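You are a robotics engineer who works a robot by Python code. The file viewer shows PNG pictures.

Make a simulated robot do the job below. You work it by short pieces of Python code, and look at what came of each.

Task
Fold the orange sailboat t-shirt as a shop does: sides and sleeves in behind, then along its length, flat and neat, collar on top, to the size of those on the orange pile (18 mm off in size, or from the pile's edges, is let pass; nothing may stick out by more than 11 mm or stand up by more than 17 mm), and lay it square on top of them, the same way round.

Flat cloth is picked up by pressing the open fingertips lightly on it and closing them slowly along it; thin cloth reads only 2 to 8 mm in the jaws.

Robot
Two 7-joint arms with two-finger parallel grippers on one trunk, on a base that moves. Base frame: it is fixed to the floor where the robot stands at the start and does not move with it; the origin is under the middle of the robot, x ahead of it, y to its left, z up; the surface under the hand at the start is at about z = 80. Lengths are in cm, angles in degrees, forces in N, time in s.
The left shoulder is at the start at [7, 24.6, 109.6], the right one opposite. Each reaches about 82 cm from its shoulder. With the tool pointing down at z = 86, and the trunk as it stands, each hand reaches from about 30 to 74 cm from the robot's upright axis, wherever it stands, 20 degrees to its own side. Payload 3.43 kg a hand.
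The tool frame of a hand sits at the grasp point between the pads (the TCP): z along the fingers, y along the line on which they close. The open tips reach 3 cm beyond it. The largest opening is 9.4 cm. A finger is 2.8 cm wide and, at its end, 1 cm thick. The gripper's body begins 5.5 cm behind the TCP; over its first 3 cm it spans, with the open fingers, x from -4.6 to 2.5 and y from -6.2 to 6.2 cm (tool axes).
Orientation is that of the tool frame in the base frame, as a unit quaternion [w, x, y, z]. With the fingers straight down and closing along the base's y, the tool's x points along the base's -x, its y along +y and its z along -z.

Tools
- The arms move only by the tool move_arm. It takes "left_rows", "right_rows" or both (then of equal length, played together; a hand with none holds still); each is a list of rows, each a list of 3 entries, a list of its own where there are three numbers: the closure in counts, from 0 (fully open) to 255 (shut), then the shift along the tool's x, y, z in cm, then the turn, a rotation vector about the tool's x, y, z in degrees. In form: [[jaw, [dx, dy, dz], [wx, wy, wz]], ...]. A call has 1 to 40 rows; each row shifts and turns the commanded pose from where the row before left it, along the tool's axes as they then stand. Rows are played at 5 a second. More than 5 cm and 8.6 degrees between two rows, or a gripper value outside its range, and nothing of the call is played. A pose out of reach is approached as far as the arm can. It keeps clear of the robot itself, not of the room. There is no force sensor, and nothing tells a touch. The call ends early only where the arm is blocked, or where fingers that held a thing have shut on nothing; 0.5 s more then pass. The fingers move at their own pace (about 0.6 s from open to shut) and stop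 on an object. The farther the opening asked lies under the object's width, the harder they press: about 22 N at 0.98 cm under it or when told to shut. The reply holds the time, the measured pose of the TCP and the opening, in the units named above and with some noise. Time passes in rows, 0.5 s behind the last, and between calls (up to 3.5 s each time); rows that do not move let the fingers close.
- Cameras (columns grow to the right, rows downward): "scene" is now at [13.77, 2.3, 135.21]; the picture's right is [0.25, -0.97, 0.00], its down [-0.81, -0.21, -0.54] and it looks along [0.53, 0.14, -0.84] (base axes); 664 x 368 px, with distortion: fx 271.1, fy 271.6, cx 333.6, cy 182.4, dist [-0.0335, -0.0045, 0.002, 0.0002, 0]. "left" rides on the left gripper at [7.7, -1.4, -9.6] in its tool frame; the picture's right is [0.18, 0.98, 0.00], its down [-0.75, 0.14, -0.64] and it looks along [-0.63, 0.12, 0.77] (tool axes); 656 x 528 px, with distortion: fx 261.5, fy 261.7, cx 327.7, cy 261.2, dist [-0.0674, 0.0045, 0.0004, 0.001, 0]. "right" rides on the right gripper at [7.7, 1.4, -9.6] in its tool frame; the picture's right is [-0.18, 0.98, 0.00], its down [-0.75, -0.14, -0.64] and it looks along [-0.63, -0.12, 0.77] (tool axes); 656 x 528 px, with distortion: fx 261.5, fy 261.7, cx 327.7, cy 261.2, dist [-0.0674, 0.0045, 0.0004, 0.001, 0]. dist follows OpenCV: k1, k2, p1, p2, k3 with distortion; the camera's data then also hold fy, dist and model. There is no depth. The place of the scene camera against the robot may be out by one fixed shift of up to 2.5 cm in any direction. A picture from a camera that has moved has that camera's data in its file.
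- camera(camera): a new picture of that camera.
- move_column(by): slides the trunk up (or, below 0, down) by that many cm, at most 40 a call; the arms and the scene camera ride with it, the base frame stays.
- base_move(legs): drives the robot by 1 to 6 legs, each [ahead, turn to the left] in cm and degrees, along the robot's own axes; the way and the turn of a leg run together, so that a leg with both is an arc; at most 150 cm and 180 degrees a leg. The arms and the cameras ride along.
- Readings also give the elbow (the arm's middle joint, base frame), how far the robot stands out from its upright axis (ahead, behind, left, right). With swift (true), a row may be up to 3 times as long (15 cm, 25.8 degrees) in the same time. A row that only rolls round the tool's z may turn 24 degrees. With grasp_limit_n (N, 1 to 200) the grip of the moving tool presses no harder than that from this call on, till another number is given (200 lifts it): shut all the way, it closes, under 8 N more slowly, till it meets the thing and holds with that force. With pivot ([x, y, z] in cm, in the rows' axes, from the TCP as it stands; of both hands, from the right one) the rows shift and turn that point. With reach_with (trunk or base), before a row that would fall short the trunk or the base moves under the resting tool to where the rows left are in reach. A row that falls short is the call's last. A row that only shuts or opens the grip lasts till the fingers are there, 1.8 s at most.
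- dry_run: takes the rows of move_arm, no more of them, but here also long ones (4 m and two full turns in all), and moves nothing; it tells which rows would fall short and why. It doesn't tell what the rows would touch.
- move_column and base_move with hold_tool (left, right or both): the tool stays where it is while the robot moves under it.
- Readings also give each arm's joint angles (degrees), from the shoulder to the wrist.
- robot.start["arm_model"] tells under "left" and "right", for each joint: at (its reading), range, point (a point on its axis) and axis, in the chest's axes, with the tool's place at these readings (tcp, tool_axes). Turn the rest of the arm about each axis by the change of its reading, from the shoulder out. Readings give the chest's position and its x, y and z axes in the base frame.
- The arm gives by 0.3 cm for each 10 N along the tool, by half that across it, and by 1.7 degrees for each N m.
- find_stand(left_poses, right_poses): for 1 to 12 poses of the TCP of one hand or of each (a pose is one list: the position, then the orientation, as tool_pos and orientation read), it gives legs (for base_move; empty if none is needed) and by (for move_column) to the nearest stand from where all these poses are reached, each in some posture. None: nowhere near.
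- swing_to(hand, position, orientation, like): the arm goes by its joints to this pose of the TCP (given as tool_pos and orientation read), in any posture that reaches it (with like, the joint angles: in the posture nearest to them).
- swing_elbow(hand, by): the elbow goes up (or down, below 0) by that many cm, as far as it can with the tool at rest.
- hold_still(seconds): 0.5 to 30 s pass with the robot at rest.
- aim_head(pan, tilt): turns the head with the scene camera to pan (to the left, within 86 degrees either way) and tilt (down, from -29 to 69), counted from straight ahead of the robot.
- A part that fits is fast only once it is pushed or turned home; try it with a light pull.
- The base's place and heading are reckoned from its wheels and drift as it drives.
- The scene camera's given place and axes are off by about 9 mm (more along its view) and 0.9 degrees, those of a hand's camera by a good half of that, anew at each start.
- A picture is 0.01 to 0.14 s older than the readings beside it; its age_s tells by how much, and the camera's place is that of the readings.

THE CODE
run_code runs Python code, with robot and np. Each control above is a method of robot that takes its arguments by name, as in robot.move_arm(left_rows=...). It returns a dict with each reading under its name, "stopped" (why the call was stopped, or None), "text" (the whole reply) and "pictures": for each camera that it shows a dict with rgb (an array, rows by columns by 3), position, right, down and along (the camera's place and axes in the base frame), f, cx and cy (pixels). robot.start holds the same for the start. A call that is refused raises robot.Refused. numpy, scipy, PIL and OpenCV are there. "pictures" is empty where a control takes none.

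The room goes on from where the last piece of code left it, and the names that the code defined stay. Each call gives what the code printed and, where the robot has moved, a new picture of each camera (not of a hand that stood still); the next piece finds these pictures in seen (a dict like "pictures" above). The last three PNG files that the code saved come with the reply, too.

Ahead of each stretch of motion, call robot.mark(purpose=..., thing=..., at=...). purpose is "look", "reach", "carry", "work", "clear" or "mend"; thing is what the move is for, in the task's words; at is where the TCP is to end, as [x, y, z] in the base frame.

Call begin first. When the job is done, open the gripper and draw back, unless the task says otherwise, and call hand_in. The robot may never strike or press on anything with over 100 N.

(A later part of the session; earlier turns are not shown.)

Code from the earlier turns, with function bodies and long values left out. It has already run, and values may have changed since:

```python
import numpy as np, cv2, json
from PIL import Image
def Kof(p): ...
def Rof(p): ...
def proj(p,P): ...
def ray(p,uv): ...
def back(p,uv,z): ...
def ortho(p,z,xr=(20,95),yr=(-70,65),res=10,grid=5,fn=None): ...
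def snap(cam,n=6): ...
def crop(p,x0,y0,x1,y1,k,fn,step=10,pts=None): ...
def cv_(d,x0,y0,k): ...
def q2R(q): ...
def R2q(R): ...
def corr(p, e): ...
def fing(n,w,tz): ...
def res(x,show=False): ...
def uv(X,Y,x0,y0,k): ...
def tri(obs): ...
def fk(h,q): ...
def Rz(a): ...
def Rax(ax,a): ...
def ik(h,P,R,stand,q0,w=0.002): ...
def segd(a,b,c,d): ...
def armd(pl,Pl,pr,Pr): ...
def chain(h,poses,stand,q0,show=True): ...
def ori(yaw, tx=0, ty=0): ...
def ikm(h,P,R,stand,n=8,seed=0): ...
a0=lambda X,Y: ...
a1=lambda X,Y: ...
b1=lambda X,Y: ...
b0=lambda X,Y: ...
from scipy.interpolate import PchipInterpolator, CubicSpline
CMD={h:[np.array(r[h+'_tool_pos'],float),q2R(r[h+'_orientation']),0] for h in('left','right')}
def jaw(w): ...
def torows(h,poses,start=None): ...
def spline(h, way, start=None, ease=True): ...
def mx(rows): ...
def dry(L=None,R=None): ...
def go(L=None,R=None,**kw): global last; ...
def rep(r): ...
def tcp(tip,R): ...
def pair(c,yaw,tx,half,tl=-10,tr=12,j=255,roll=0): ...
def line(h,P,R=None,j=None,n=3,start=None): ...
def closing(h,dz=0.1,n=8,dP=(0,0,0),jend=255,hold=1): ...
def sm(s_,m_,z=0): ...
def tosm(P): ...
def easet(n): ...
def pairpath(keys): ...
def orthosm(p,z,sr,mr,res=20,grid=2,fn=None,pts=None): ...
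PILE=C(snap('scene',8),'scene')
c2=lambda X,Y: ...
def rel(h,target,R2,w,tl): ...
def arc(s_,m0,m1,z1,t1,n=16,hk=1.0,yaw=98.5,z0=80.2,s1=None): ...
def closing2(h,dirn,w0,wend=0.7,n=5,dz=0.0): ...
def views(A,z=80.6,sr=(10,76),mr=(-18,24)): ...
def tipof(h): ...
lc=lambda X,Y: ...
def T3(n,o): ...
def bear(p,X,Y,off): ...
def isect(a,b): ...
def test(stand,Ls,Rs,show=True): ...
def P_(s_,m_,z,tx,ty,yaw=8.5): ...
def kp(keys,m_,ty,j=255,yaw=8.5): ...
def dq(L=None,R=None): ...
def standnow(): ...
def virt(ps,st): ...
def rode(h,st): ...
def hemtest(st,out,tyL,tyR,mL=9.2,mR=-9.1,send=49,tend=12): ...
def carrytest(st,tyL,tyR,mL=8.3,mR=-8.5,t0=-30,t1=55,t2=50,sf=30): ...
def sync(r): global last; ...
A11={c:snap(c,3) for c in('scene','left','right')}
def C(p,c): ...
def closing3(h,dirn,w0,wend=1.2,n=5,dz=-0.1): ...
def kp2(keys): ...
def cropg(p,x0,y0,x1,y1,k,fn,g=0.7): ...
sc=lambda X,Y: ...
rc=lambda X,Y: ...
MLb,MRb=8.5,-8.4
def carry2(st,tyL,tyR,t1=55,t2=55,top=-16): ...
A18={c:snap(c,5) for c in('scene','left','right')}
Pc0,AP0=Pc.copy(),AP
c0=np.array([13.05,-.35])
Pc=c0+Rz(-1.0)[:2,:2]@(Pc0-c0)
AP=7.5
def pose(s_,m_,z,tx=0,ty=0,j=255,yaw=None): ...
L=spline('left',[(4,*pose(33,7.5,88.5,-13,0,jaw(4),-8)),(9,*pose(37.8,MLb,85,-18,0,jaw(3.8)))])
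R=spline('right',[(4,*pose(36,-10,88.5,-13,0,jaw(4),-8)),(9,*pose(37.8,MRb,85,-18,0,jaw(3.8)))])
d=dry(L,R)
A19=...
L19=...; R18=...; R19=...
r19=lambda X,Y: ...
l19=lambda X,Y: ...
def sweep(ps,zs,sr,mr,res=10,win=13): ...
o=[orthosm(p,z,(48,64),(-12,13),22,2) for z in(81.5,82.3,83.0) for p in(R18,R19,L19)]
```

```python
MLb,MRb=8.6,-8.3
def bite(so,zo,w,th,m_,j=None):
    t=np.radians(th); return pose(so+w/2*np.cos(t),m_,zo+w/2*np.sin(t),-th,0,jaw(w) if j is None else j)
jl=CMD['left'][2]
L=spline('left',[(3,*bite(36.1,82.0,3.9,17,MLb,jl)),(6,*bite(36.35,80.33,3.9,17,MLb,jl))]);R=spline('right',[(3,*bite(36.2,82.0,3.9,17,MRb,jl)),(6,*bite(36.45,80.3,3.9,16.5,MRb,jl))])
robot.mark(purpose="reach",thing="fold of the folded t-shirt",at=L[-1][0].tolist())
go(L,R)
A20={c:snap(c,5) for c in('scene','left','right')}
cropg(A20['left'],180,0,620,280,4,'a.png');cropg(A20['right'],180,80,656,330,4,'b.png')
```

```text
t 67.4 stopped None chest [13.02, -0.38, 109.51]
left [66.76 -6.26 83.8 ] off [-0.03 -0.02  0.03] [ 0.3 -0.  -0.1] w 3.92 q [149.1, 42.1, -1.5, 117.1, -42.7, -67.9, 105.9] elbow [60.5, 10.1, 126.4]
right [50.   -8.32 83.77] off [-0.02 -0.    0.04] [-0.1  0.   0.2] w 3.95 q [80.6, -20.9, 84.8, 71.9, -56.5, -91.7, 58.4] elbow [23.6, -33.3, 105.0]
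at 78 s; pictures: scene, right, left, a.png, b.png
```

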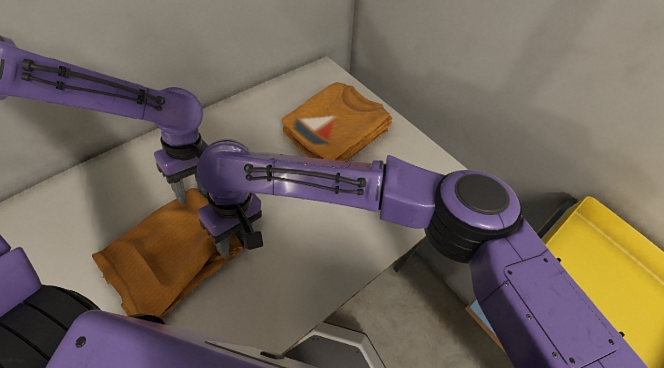

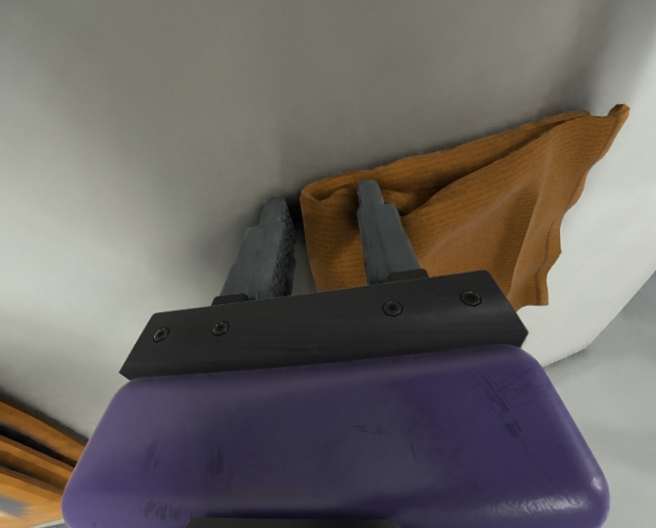

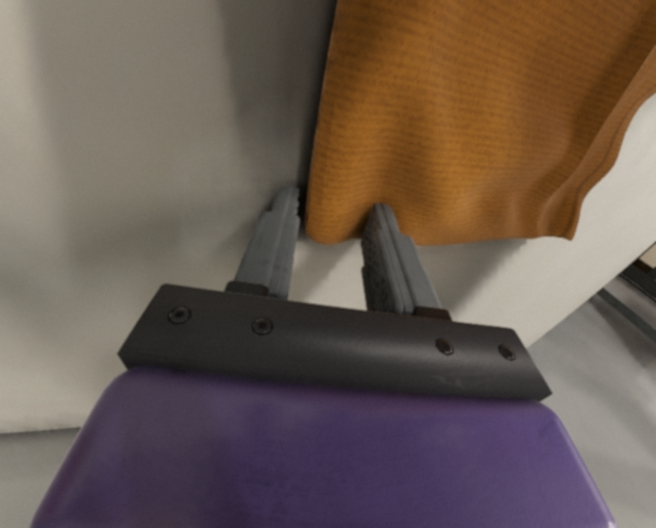

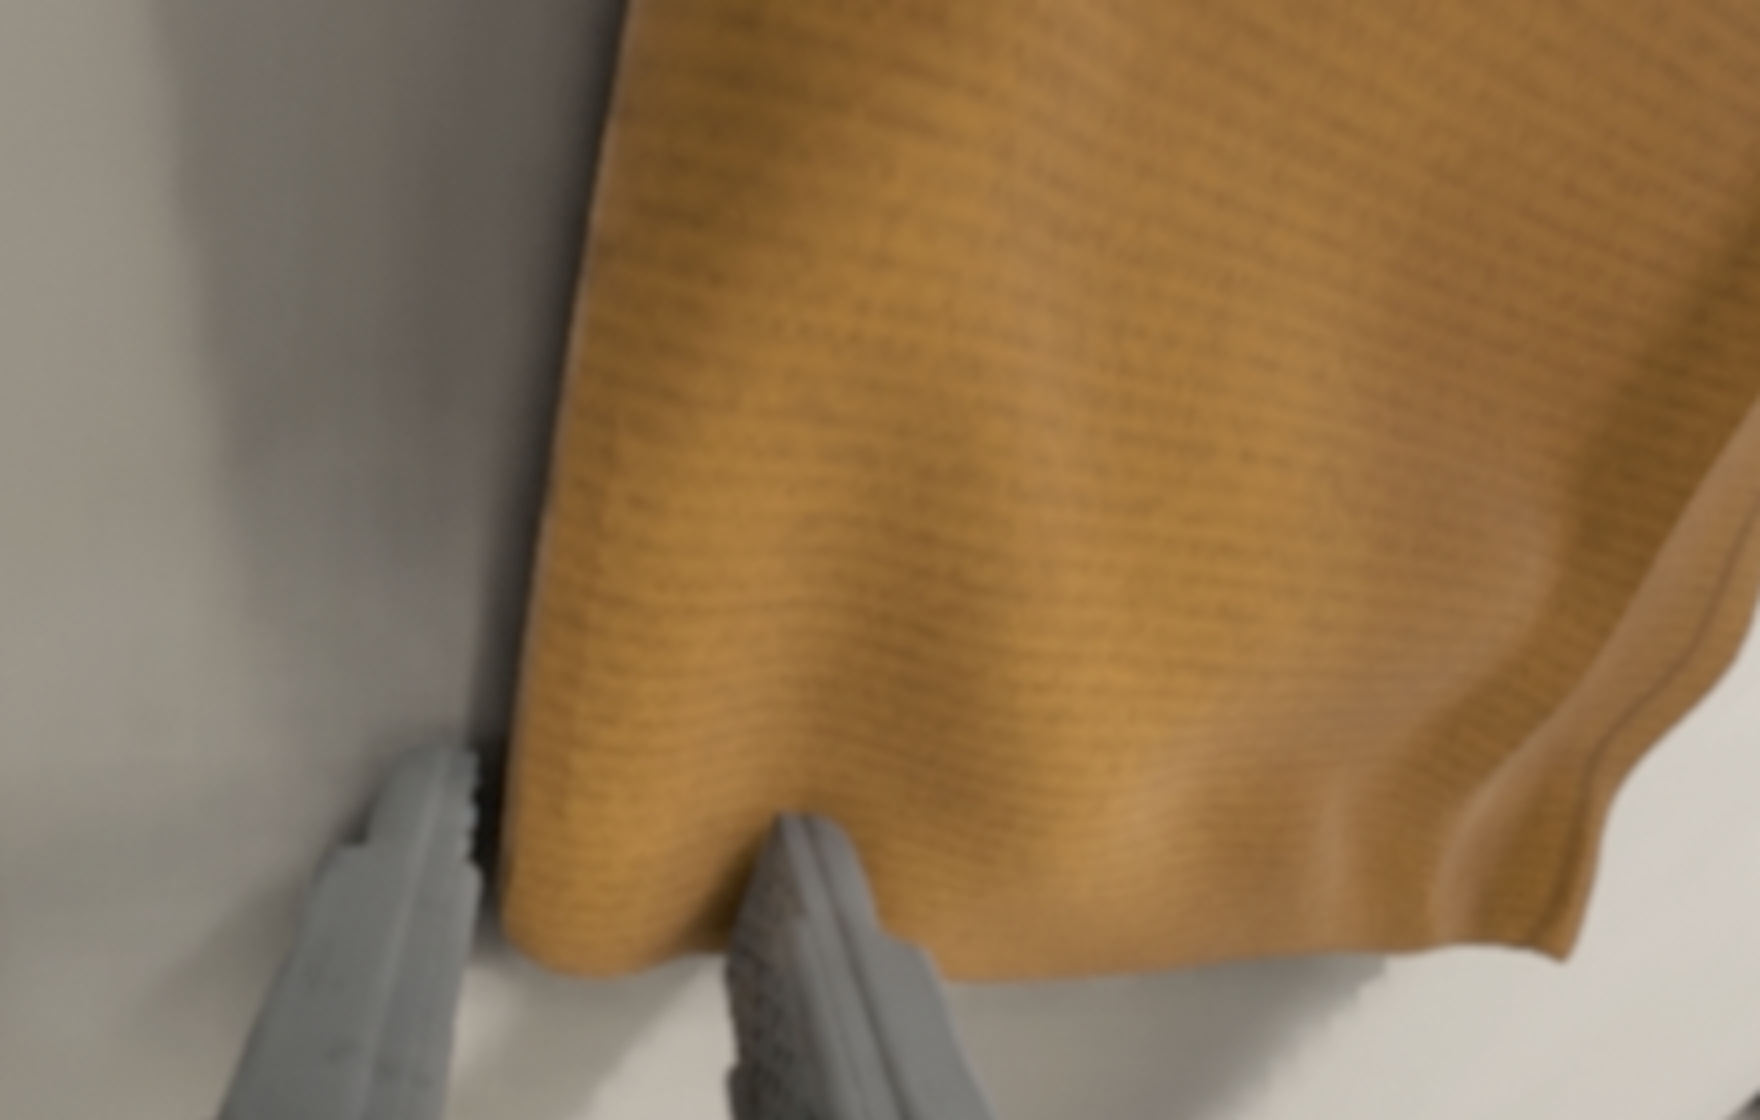

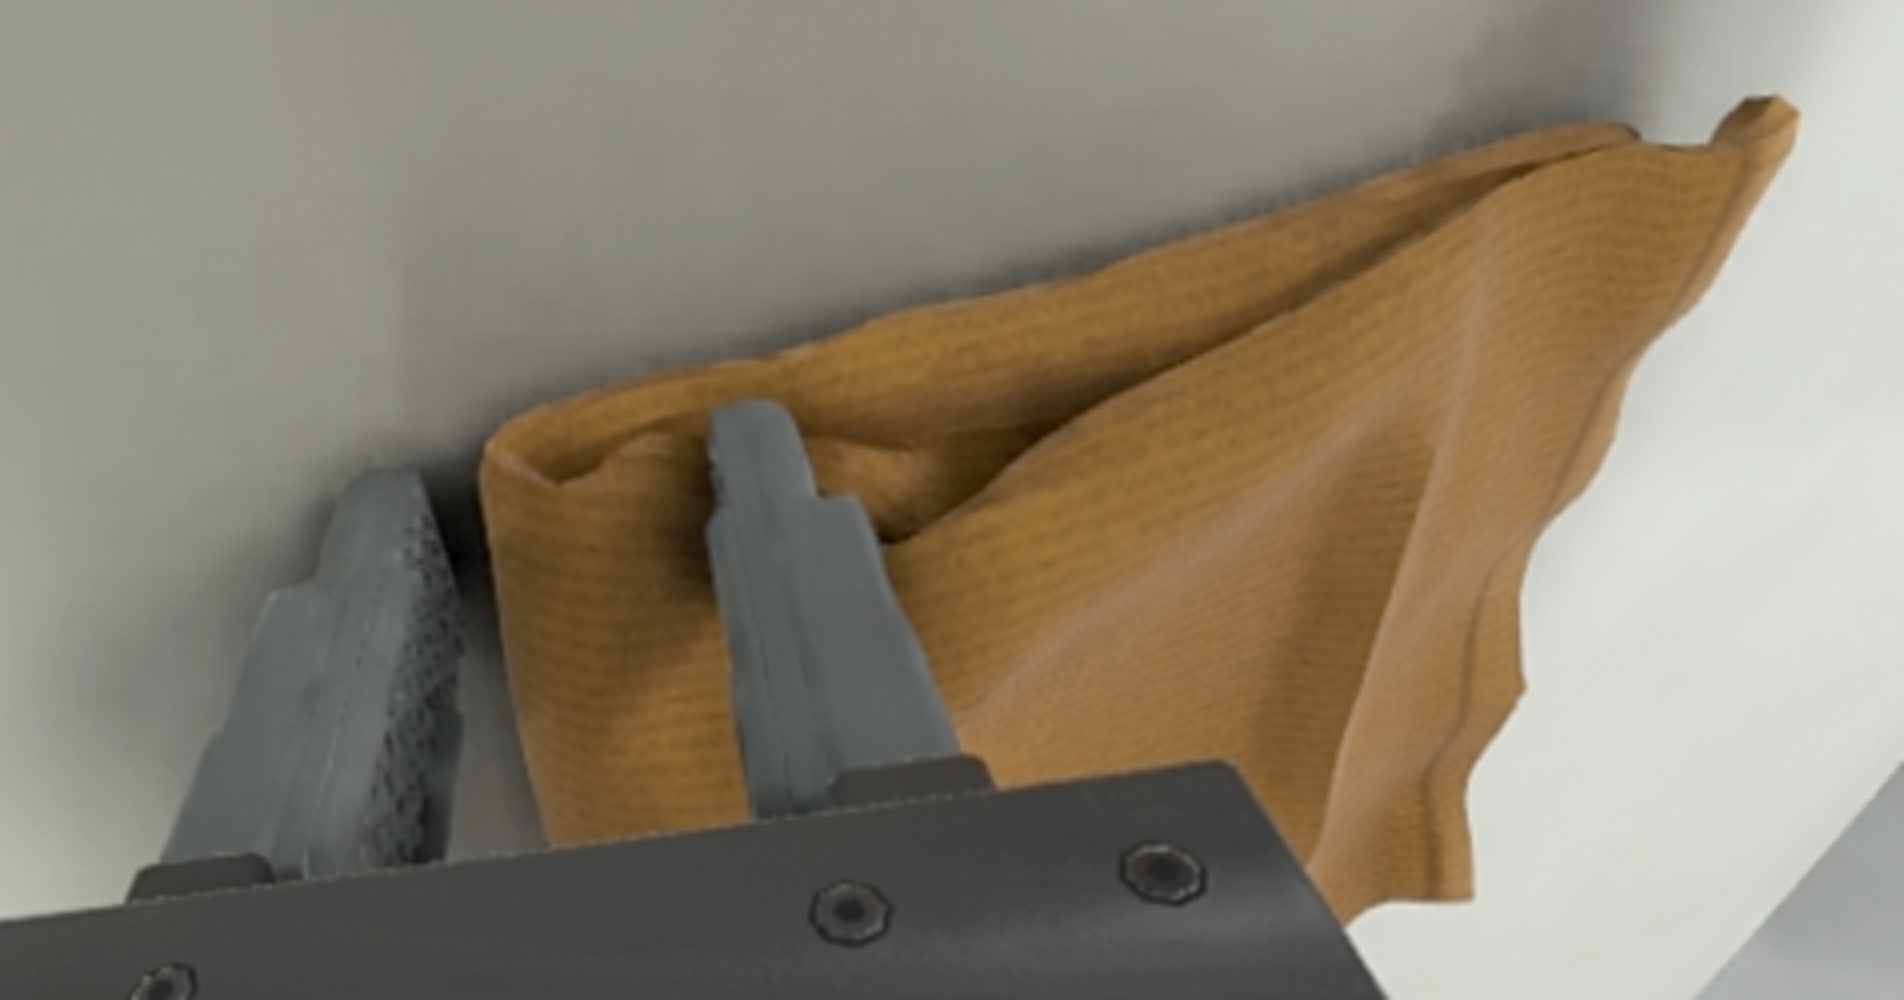

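```python
robot.mark(purpose="work",thing="fold of the folded t-shirt",at=bite(36.9,81.1,1,28,MLb)[0].tolist())
st1=[(36.6,80.35,3.4,18.5),(36.8,80.45,2.85,20),(36.85,80.6,2.3,22)]
go([bite(a,z,w,t,MLb) for a,z,w,t in st1],[bite(a+.15,z,w,t,MRb) for a,z,w,t in st1])
A21={c:snap(c,1) for c in('left','right')}
cropg(A21['left'],180,0,620,280,4,'a.png');cropg(A21['right'],180,80,656,330,4,'b.png')
```

```text
t 80.1 stopped None chest [13.03, -0.32, 109.52]
left [66.89 -6.75 83.83] off [0.03 0.03 0.02] [ 0.1 -0.2 -0.1] w 2.27 q [144.6, 38.5, 1.5, 113.6, -37.9, -72.0, 106.6] elbow [60.6, 7.5, 126.3]
right [50.04 -8.85 83.79] off [-0.05 -0.01 -0.02] [0.1 0.  0.1] w 2.32 q [77.2, -18.3, 87.3, 71.7, -55.3, -91.4, 54.8] elbow [22.8, -34.2, 103.5]
at 80 s; pictures: scene, right, left, a.png, b.png
```

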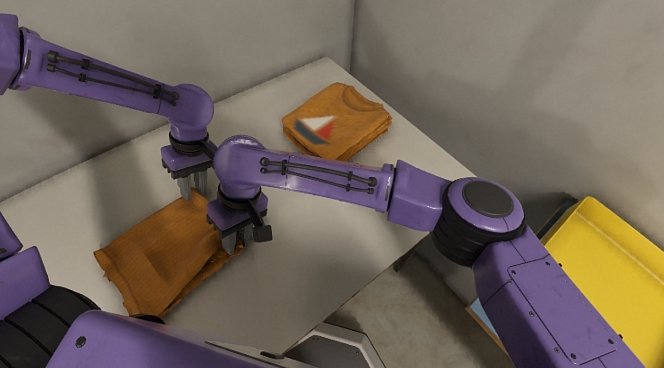

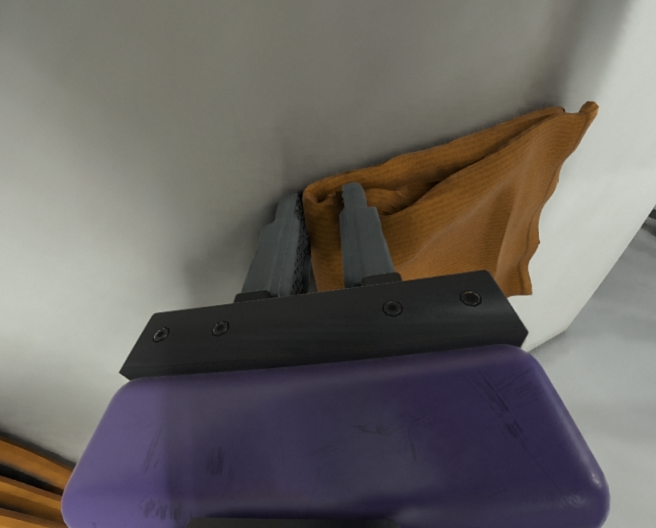

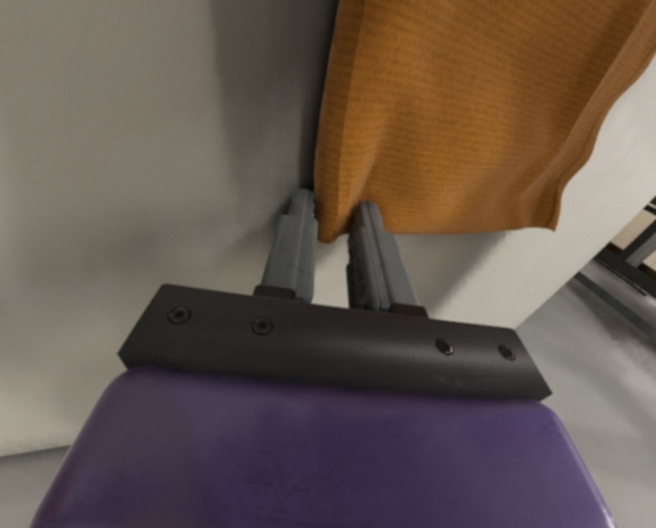

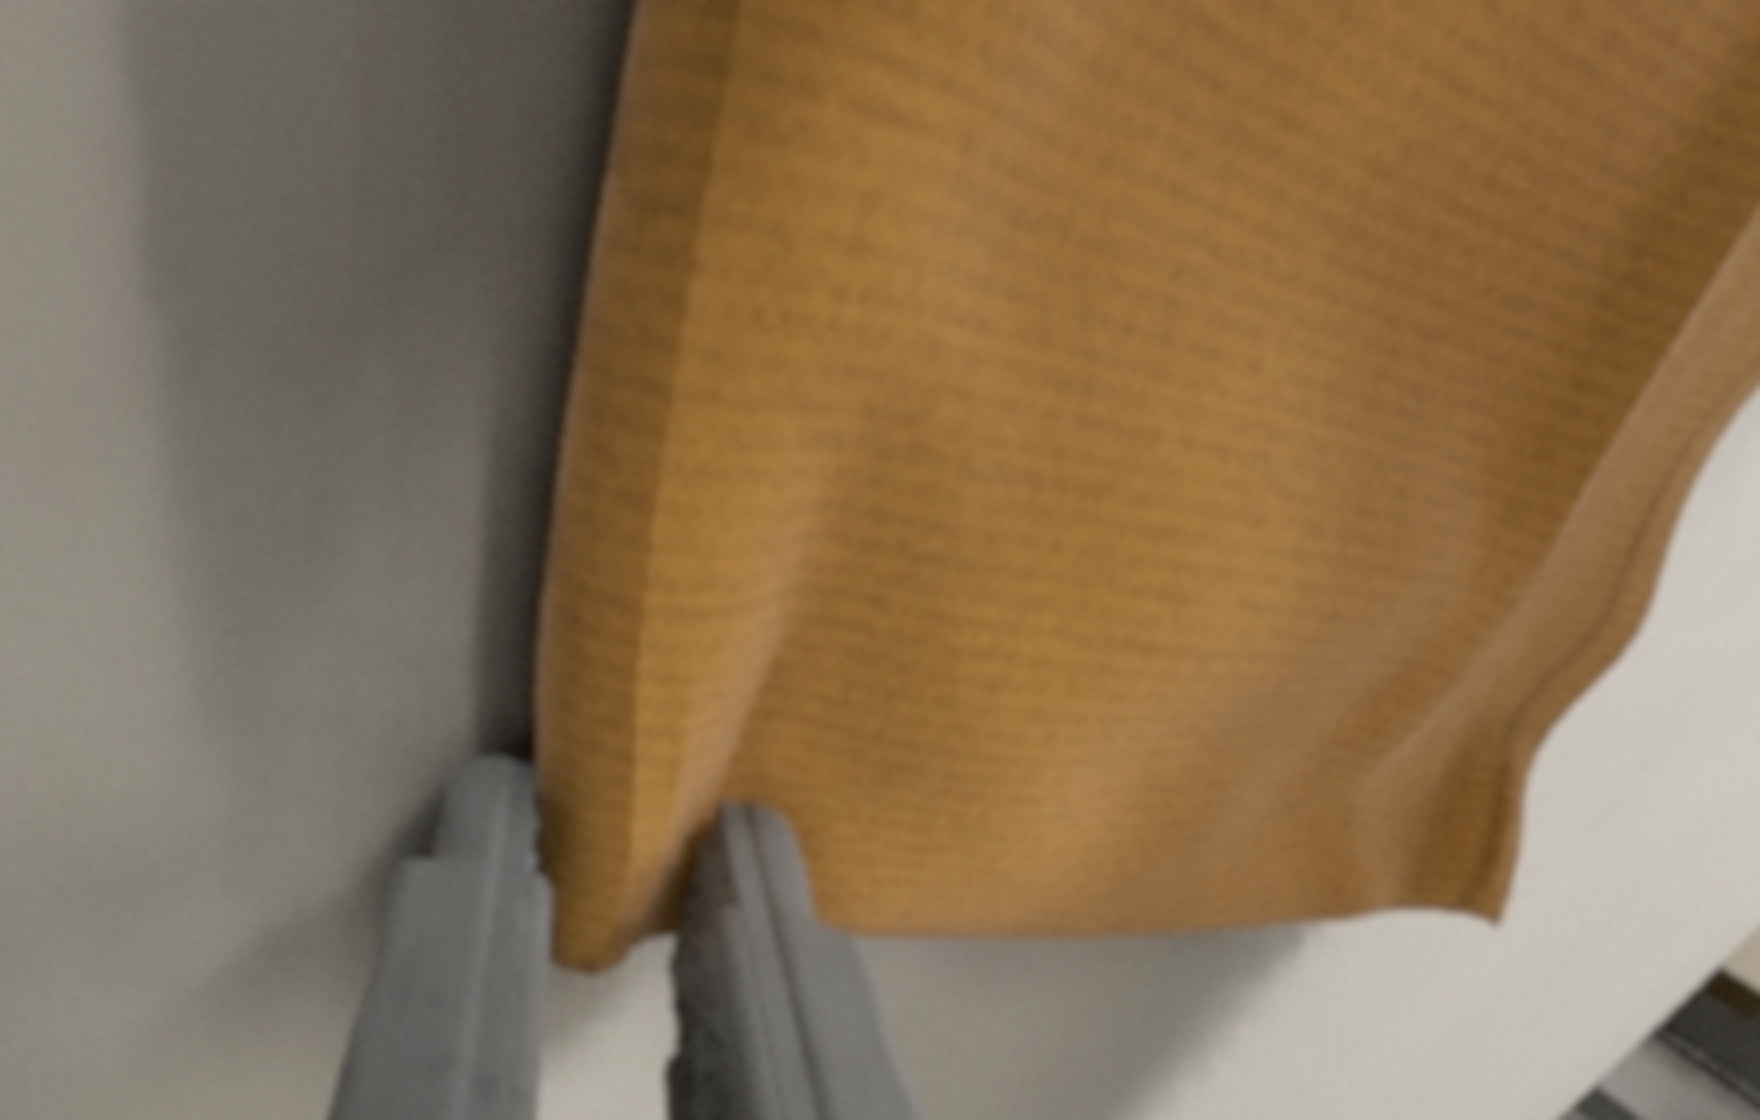

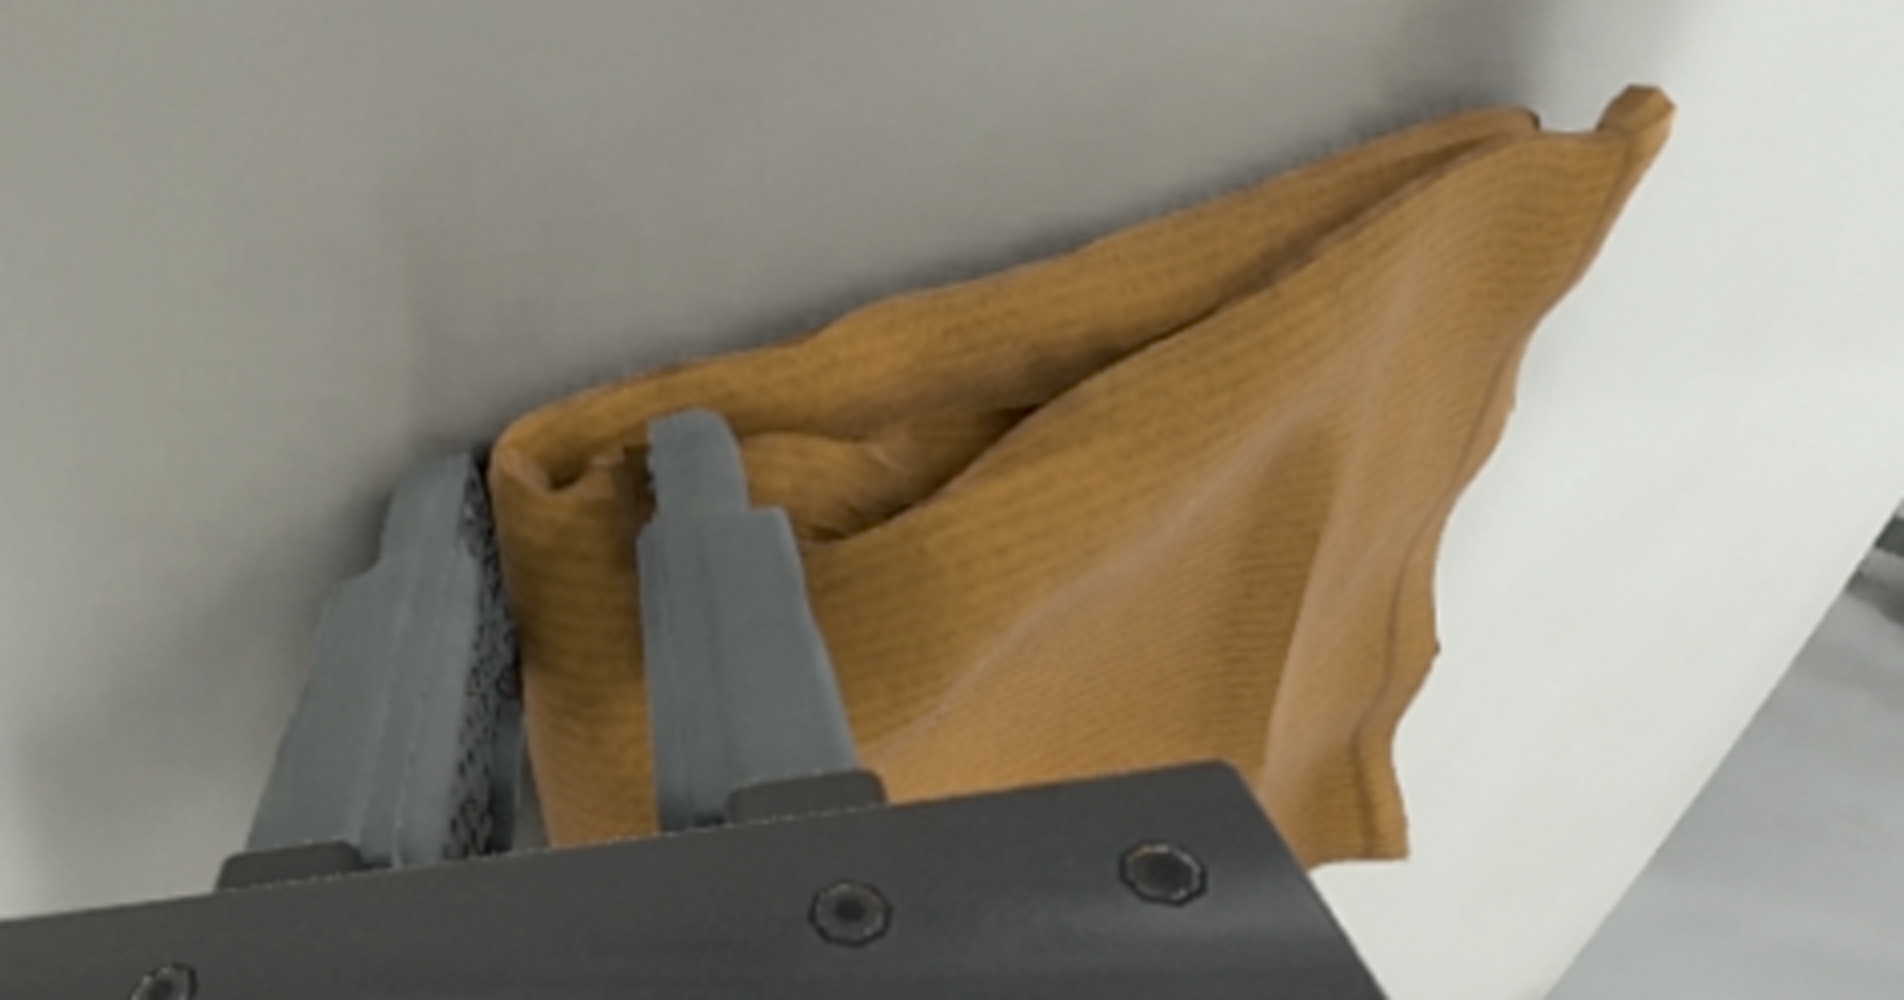

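```python
R20,L20,R21,L21=C(A20['right'],'right'),C(A20['left'],'left'),C(A21['right'],'right'),C(A21['left'],'left')
rr=lambda p,X,Y:(p,uv(X,Y,180,80,4)); ll=lambda p,X,Y:(p,uv(X,Y,180,0,4))
T3('far hem 20',[rr(R20,1474,900),ll(L20,1565,963)]);T3('far hem 21',[rr(R21,1409,858),ll(L21,1500,925)])
T3('near hem 19-20',[rr(R19,1550,75),rr(R20,1799,118)])
for n,p,a,b in(('20',R20,(1799,118),(1640,137)),('21',R21,(1674,108),(1539,123))):
    print(n,'near hem',tosm(back(p,[uv(*a,180,80,4)],82.7)).round(2),'near shoulder',tosm(back(p,[uv(*b,180,80,4)],80.8)).round(2))
```

```text
far hem 20 [59.37  9.2 ] z 82.81 err 0.0
far hem 21 [58.82  9.28] z 83.15 err 0.2
near hem 19-20 [58.5  -9.95] z 82.52 err 0.4
20 near hem [[ 58.15 -10.02]] near shoulder [[57.49 -9.49]]
21 near hem [[58.14 -9.8 ]] near shoulder [[57.65 -9.36]]
at 80 s; pictures: none, as the robot has not moved
```

```python
st2=[(36.85,80.72,1.75,24,None),(36.85,80.92,1.25,27,None),(36.85,81.05,.9,28,255)]
go([bite(a,z,w,t,MLb,j) for a,z,w,t,j in st2],[bite(a+.1,z,w,t,MRb,j) for a,z,w,t,j in st2])
A22={c:snap(c,1) for c in('left','right')}
cropg(A22['left'],180,0,620,280,4,'a.png');cropg(A22['right'],180,80,656,330,4,'b.png')
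```

```text
t 81.1 stopped None chest [13.02, -0.37, 109.52]
left [66.97 -7.77 83.97] off [-0.02 -0.04  0.06] [ 0.2  0.  -0. ] w 0.78 q [139.0, 33.5, 4.7, 108.5, -31.1, -78.1, 107.3] elbow [60.4, 4.2, 125.9]
right [50.21 -9.89 83.96] off [-0.01 -0.06  0.05] [-0.  -0.3  0.2] w 0.7 q [74.9, -15.8, 89.3, 70.7, -52.4, -91.1, 50.0] elbow [22.1, -35.1, 102.4]
at 81 s; pictures: scene, right, left, a.png, b.png
```

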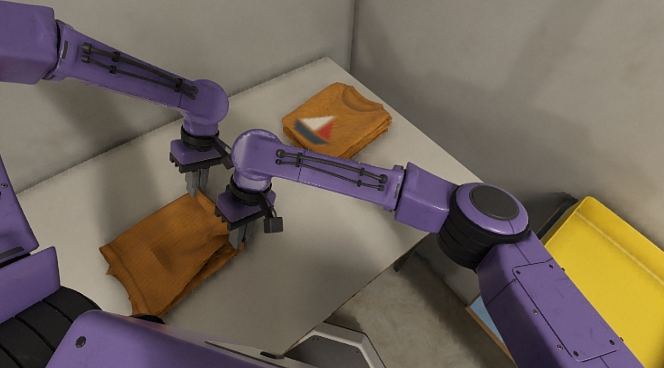

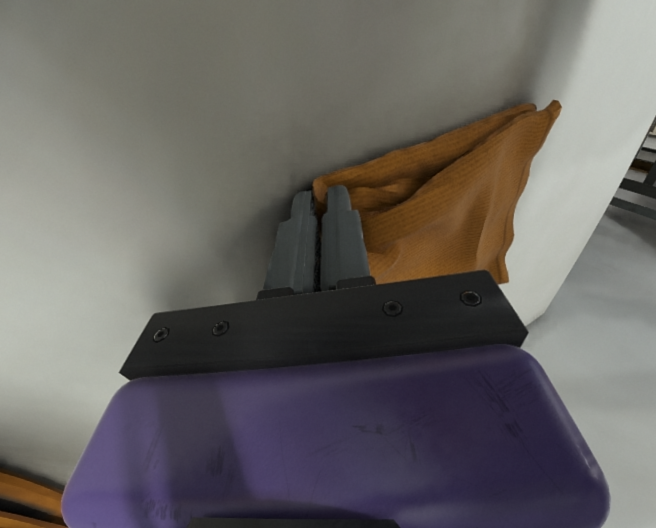

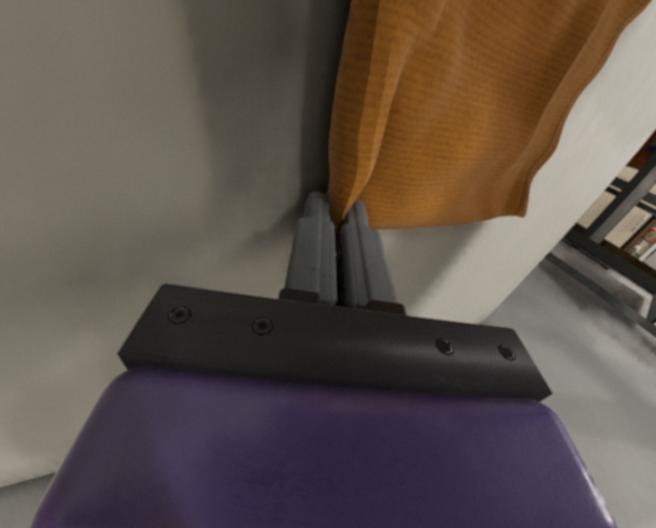

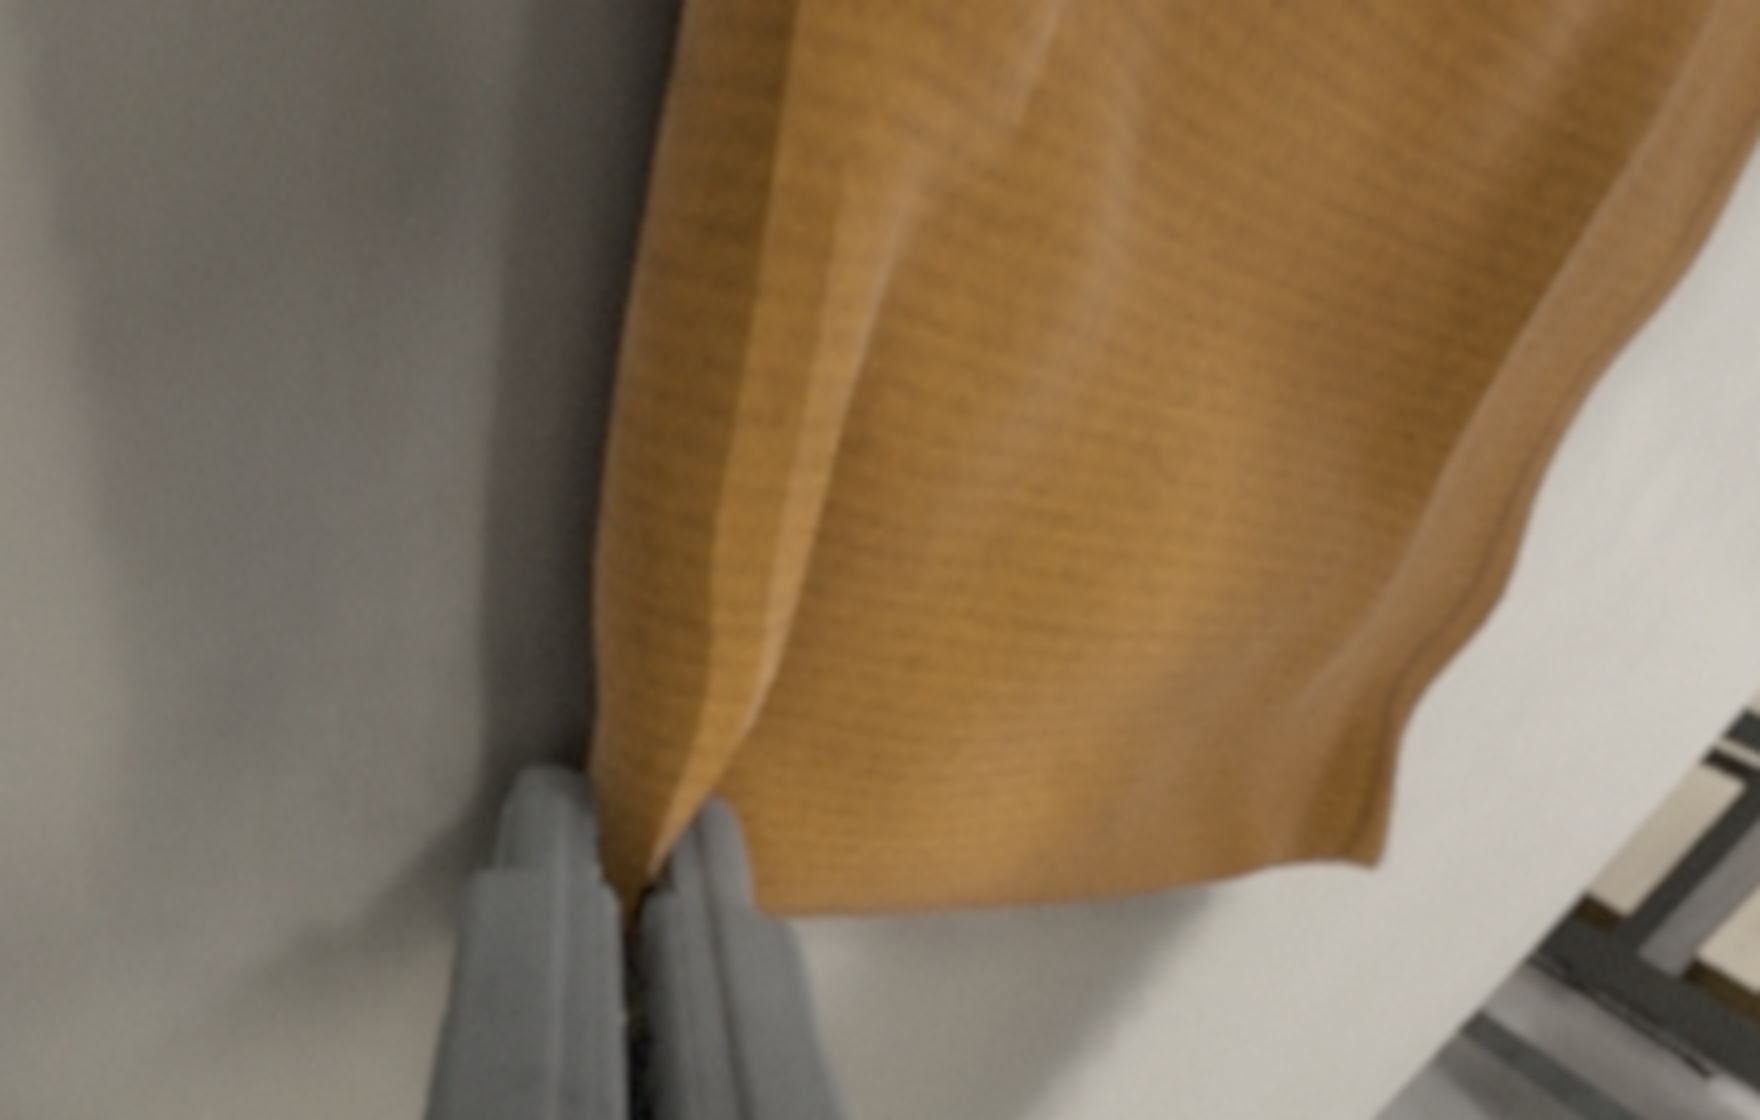

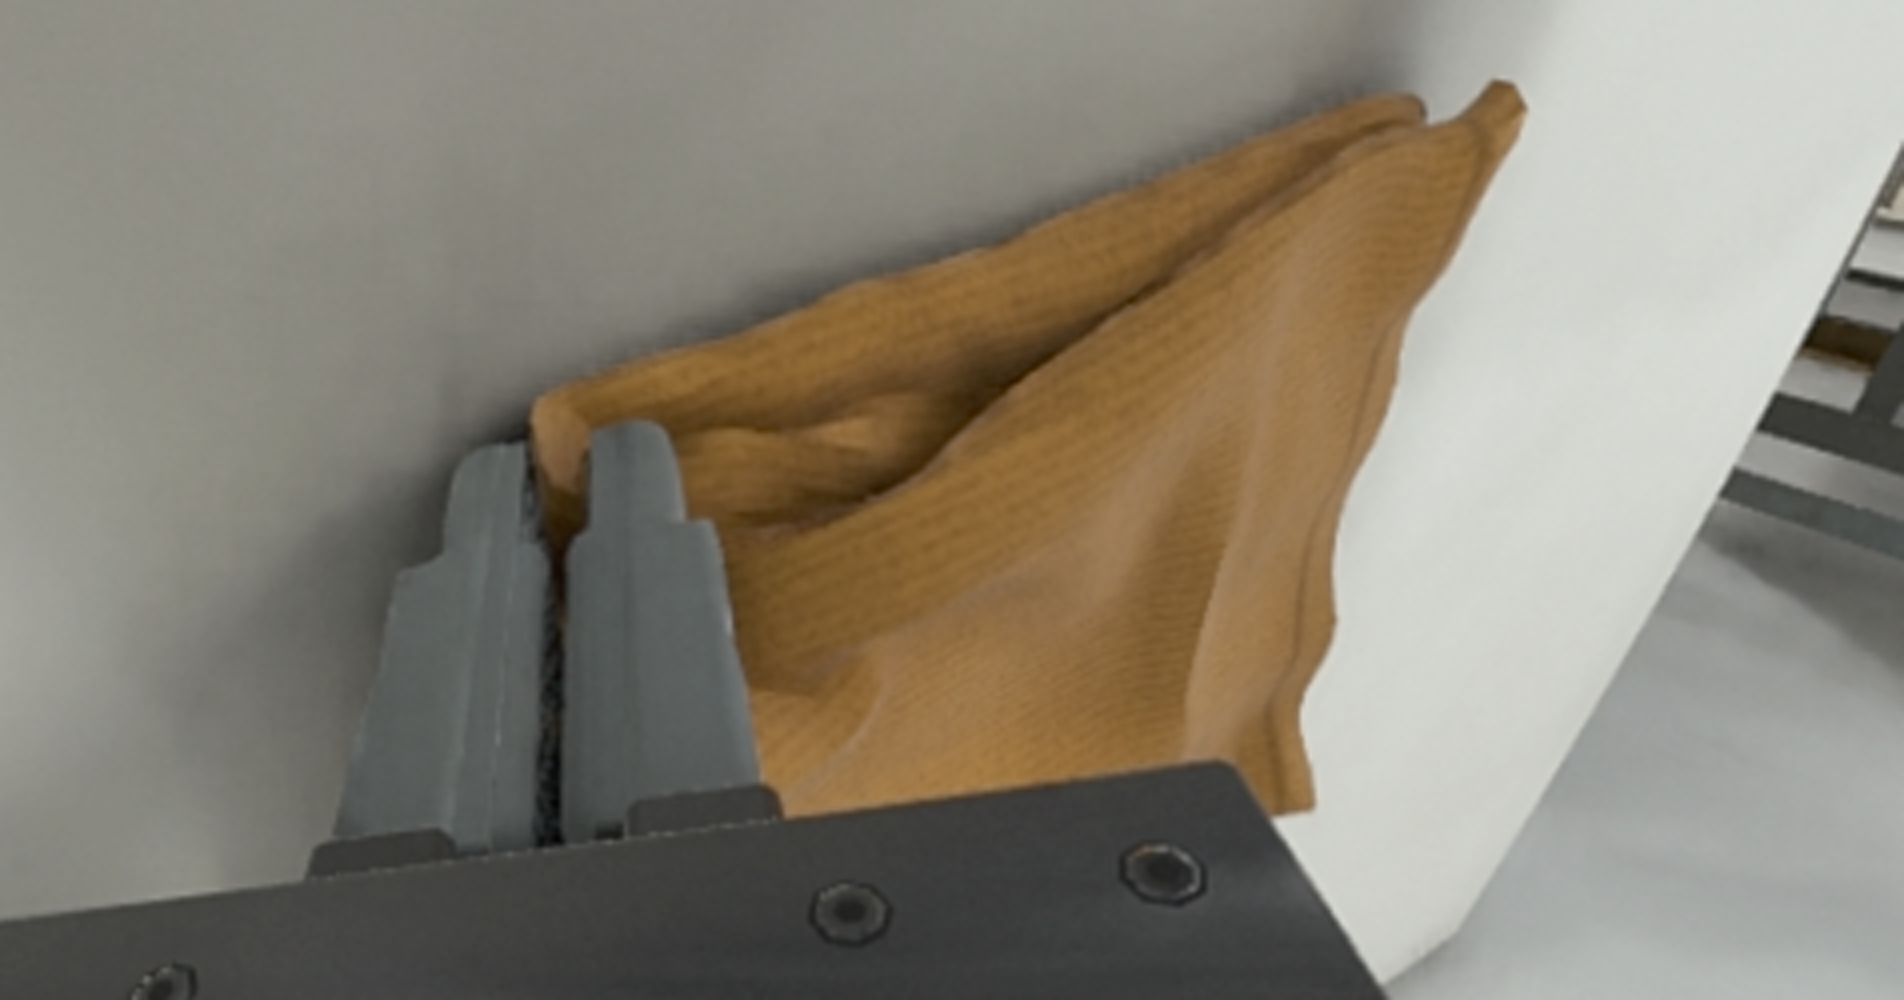

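```python
R22,L22=C(A22['right'],'right'),C(A22['left'],'left')
T3('far hem',[rr(R22,1314,810),ll(L22,1380,868)])
print('near hem',tosm(back(R22,[uv(1526,108,180,80,4)],82.7)).round(2),'near shoulder',tosm(back(R22,[uv(1425,108,180,80,4)],80.8)).round(2))
S22=C(seen['scene'],'scene')
orthosm(S22,81.5,(30,66),(-14,14),30,2,'a.png')
ks=[(0,37.25,81.26,-28),(4,36,89,-26),(8,32.5,99.5,-16),(12,26,109,-2),(15,18,112.3,12),(19,4,112.5,36),(25,-14,110.5,52)]
L,R=kp(ks,MLb,0,255,AP),kp(ks,MRb,0,255,AP)
d=dry(L,R)
```

```text
far hem [57.6   9.45] z 82.9 err 0.5
near hem [[57.09 -9.52]] near shoulder [[57.17 -9.3 ]]
{'left_rows': (np.float64(3.8), np.float64(7.47)), 'right_rows': (np.float64(3.8), np.float64(7.47))}
every row is in reach
at 81 s; pictures: scene, a.png
```

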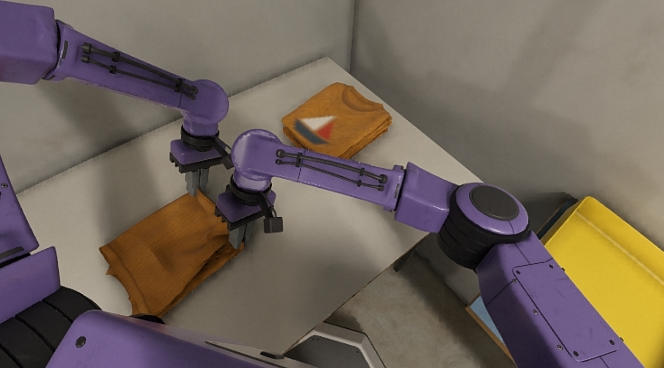

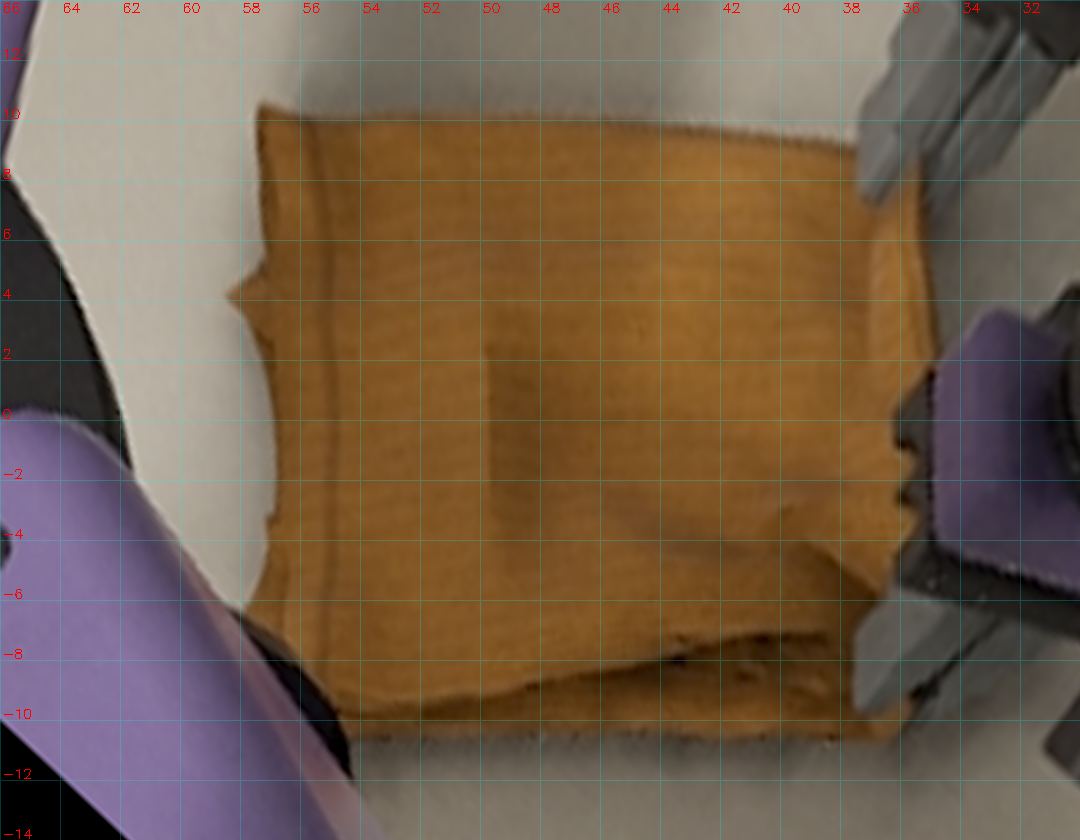

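```python
ks=[(0,37.25,81.26,-28),(4,36,89,-26),(8,32.5,99.5,-16),(12,26,109,-2),(15,18,112.3,12),(19,4,112.5,34),(23,-8,111.5,46),(28,-15.5,110,52)]
L,R=kp(ks,MLb,0,255,AP),kp(ks,MRb,0,255,AP)
d=dry(L,R)
if 'every row' in d['text']:
    robot.mark(purpose="carry",thing="folded orange t-shirt",at=pose(11,MLb,86.6,55)[0].tolist()); go(L,R)
    A23={c:snap(c,1) for c in('scene','left','right')}
    cropg(A23['scene'],240,0,480,180,7,'a.png')
```

```text
{'left_rows': (np.float64(3.76), np.float64(6.68)), 'right_rows': (np.float64(3.76), np.float64(6.68))}
right hand would fall short: row 26, 27 (row 26: the arm would meet the robot's body; short by 0.4 cm and 0.0 degrees; the last pose is in reach with the trunk moved by 5.0 cm; with reach_with the robot looks for a place from which the rows are in reach)
at 81 s; pictures: scene
```

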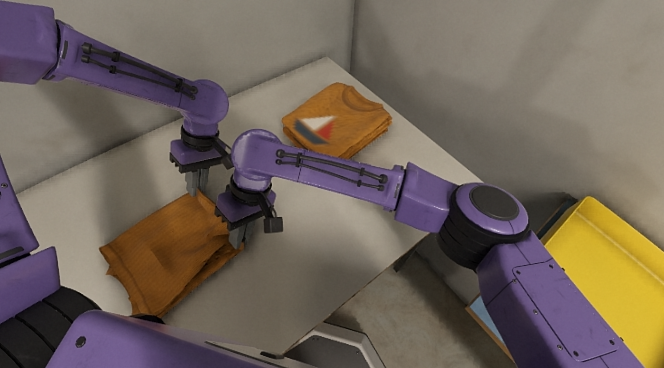

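```python
def full(t1,t2,ty,top=-15):
    ks=[(0,37.25,81.26,-28,0),(4,36,89,-26,0),(8,32.5,99.5,-16,0),(12,26,109,-2,.2*ty),(15,18,112.3,12,.5*ty),(19,4,112.5,34,ty),(23,-8,111.3,t1-8,ty),(28,top,109.5,t1,ty)]
    kd=[(0,top,109.5,t1,ty),(3,top,105.5,t1,ty),(6,-10,104.6,t1,ty),(9,-5,101.5,t1,ty),(12,1,95,(t1+t2)/2,ty*.6),(15,6,89.7,t2,ty*.2),(20,11,86.6,t2,0)]
    def f(k,m_):
        K=np.array(k,float); V=PchipInterpolator(K[:,0],K[:,1:])(easet(int(K[-1,0]))); return [pose(v[0],m_,v[1],v[2],v[3]) for v in V]
    return f(ks,MLb),f(ks,MRb),f(kd,MLb),f(kd,MRb)
for t1,t2,ty in((58,60,0),(64,64,0),(55,60,-6),(60,66,-5)):
    a,b,c,e=full(t1,t2,ty); print(t1,t2,ty,dq(a[1::2]+c,b[1::2]+e))
```

```text
58 60 0 every row is in reach
64 64 0 every row is in reach
55 60 -6 every row is in reach
60 66 -5 every row is in reach
at 81 s; pictures: scene
```

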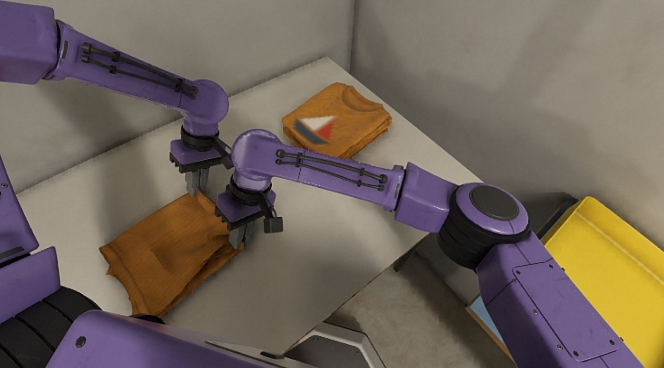

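```python
a,b,c,e=full(58,64,0); d=dry(a,b)
if 'every row' in d['text']:
    robot.mark(purpose="carry",thing="folded orange t-shirt",at=pose(11,MLb,86.6,64)[0].tolist()); go(a,b)
    A23={c:snap(c,1) for c in('scene','left','right')}
    cropg(A23['scene'],240,0,480,180,7,'a.png')
```

```text
{'left_rows': (np.float64(3.77), np.float64(6.47)), 'right_rows': (np.float64(3.77), np.float64(6.47))}
every row is in reach
t 87.3 stopped None chest [13.05, -0.38, 109.52]
left [ 73.35 -55.64 110.99] off [ 0.06 -0.03 -0.1 ] [ 0.1 -0.  -0. ] w 0.7 q [116.1, 13.0, 44.2, 39.7, -11.0, -38.3, 71.9] elbow [56.6, -9.5, 120.2]
right [ 56.54 -57.8  111.1 ] off [0.   0.01 0.01] [0.1 0.2 0.2] w 0.7 q [107.1, -14.6, 77.9, 32.6, -93.9, -97.8, 17.7] elbow [21.7, -35.6, 117.0]
at 88 s; pictures: scene, right, left, a.png
```

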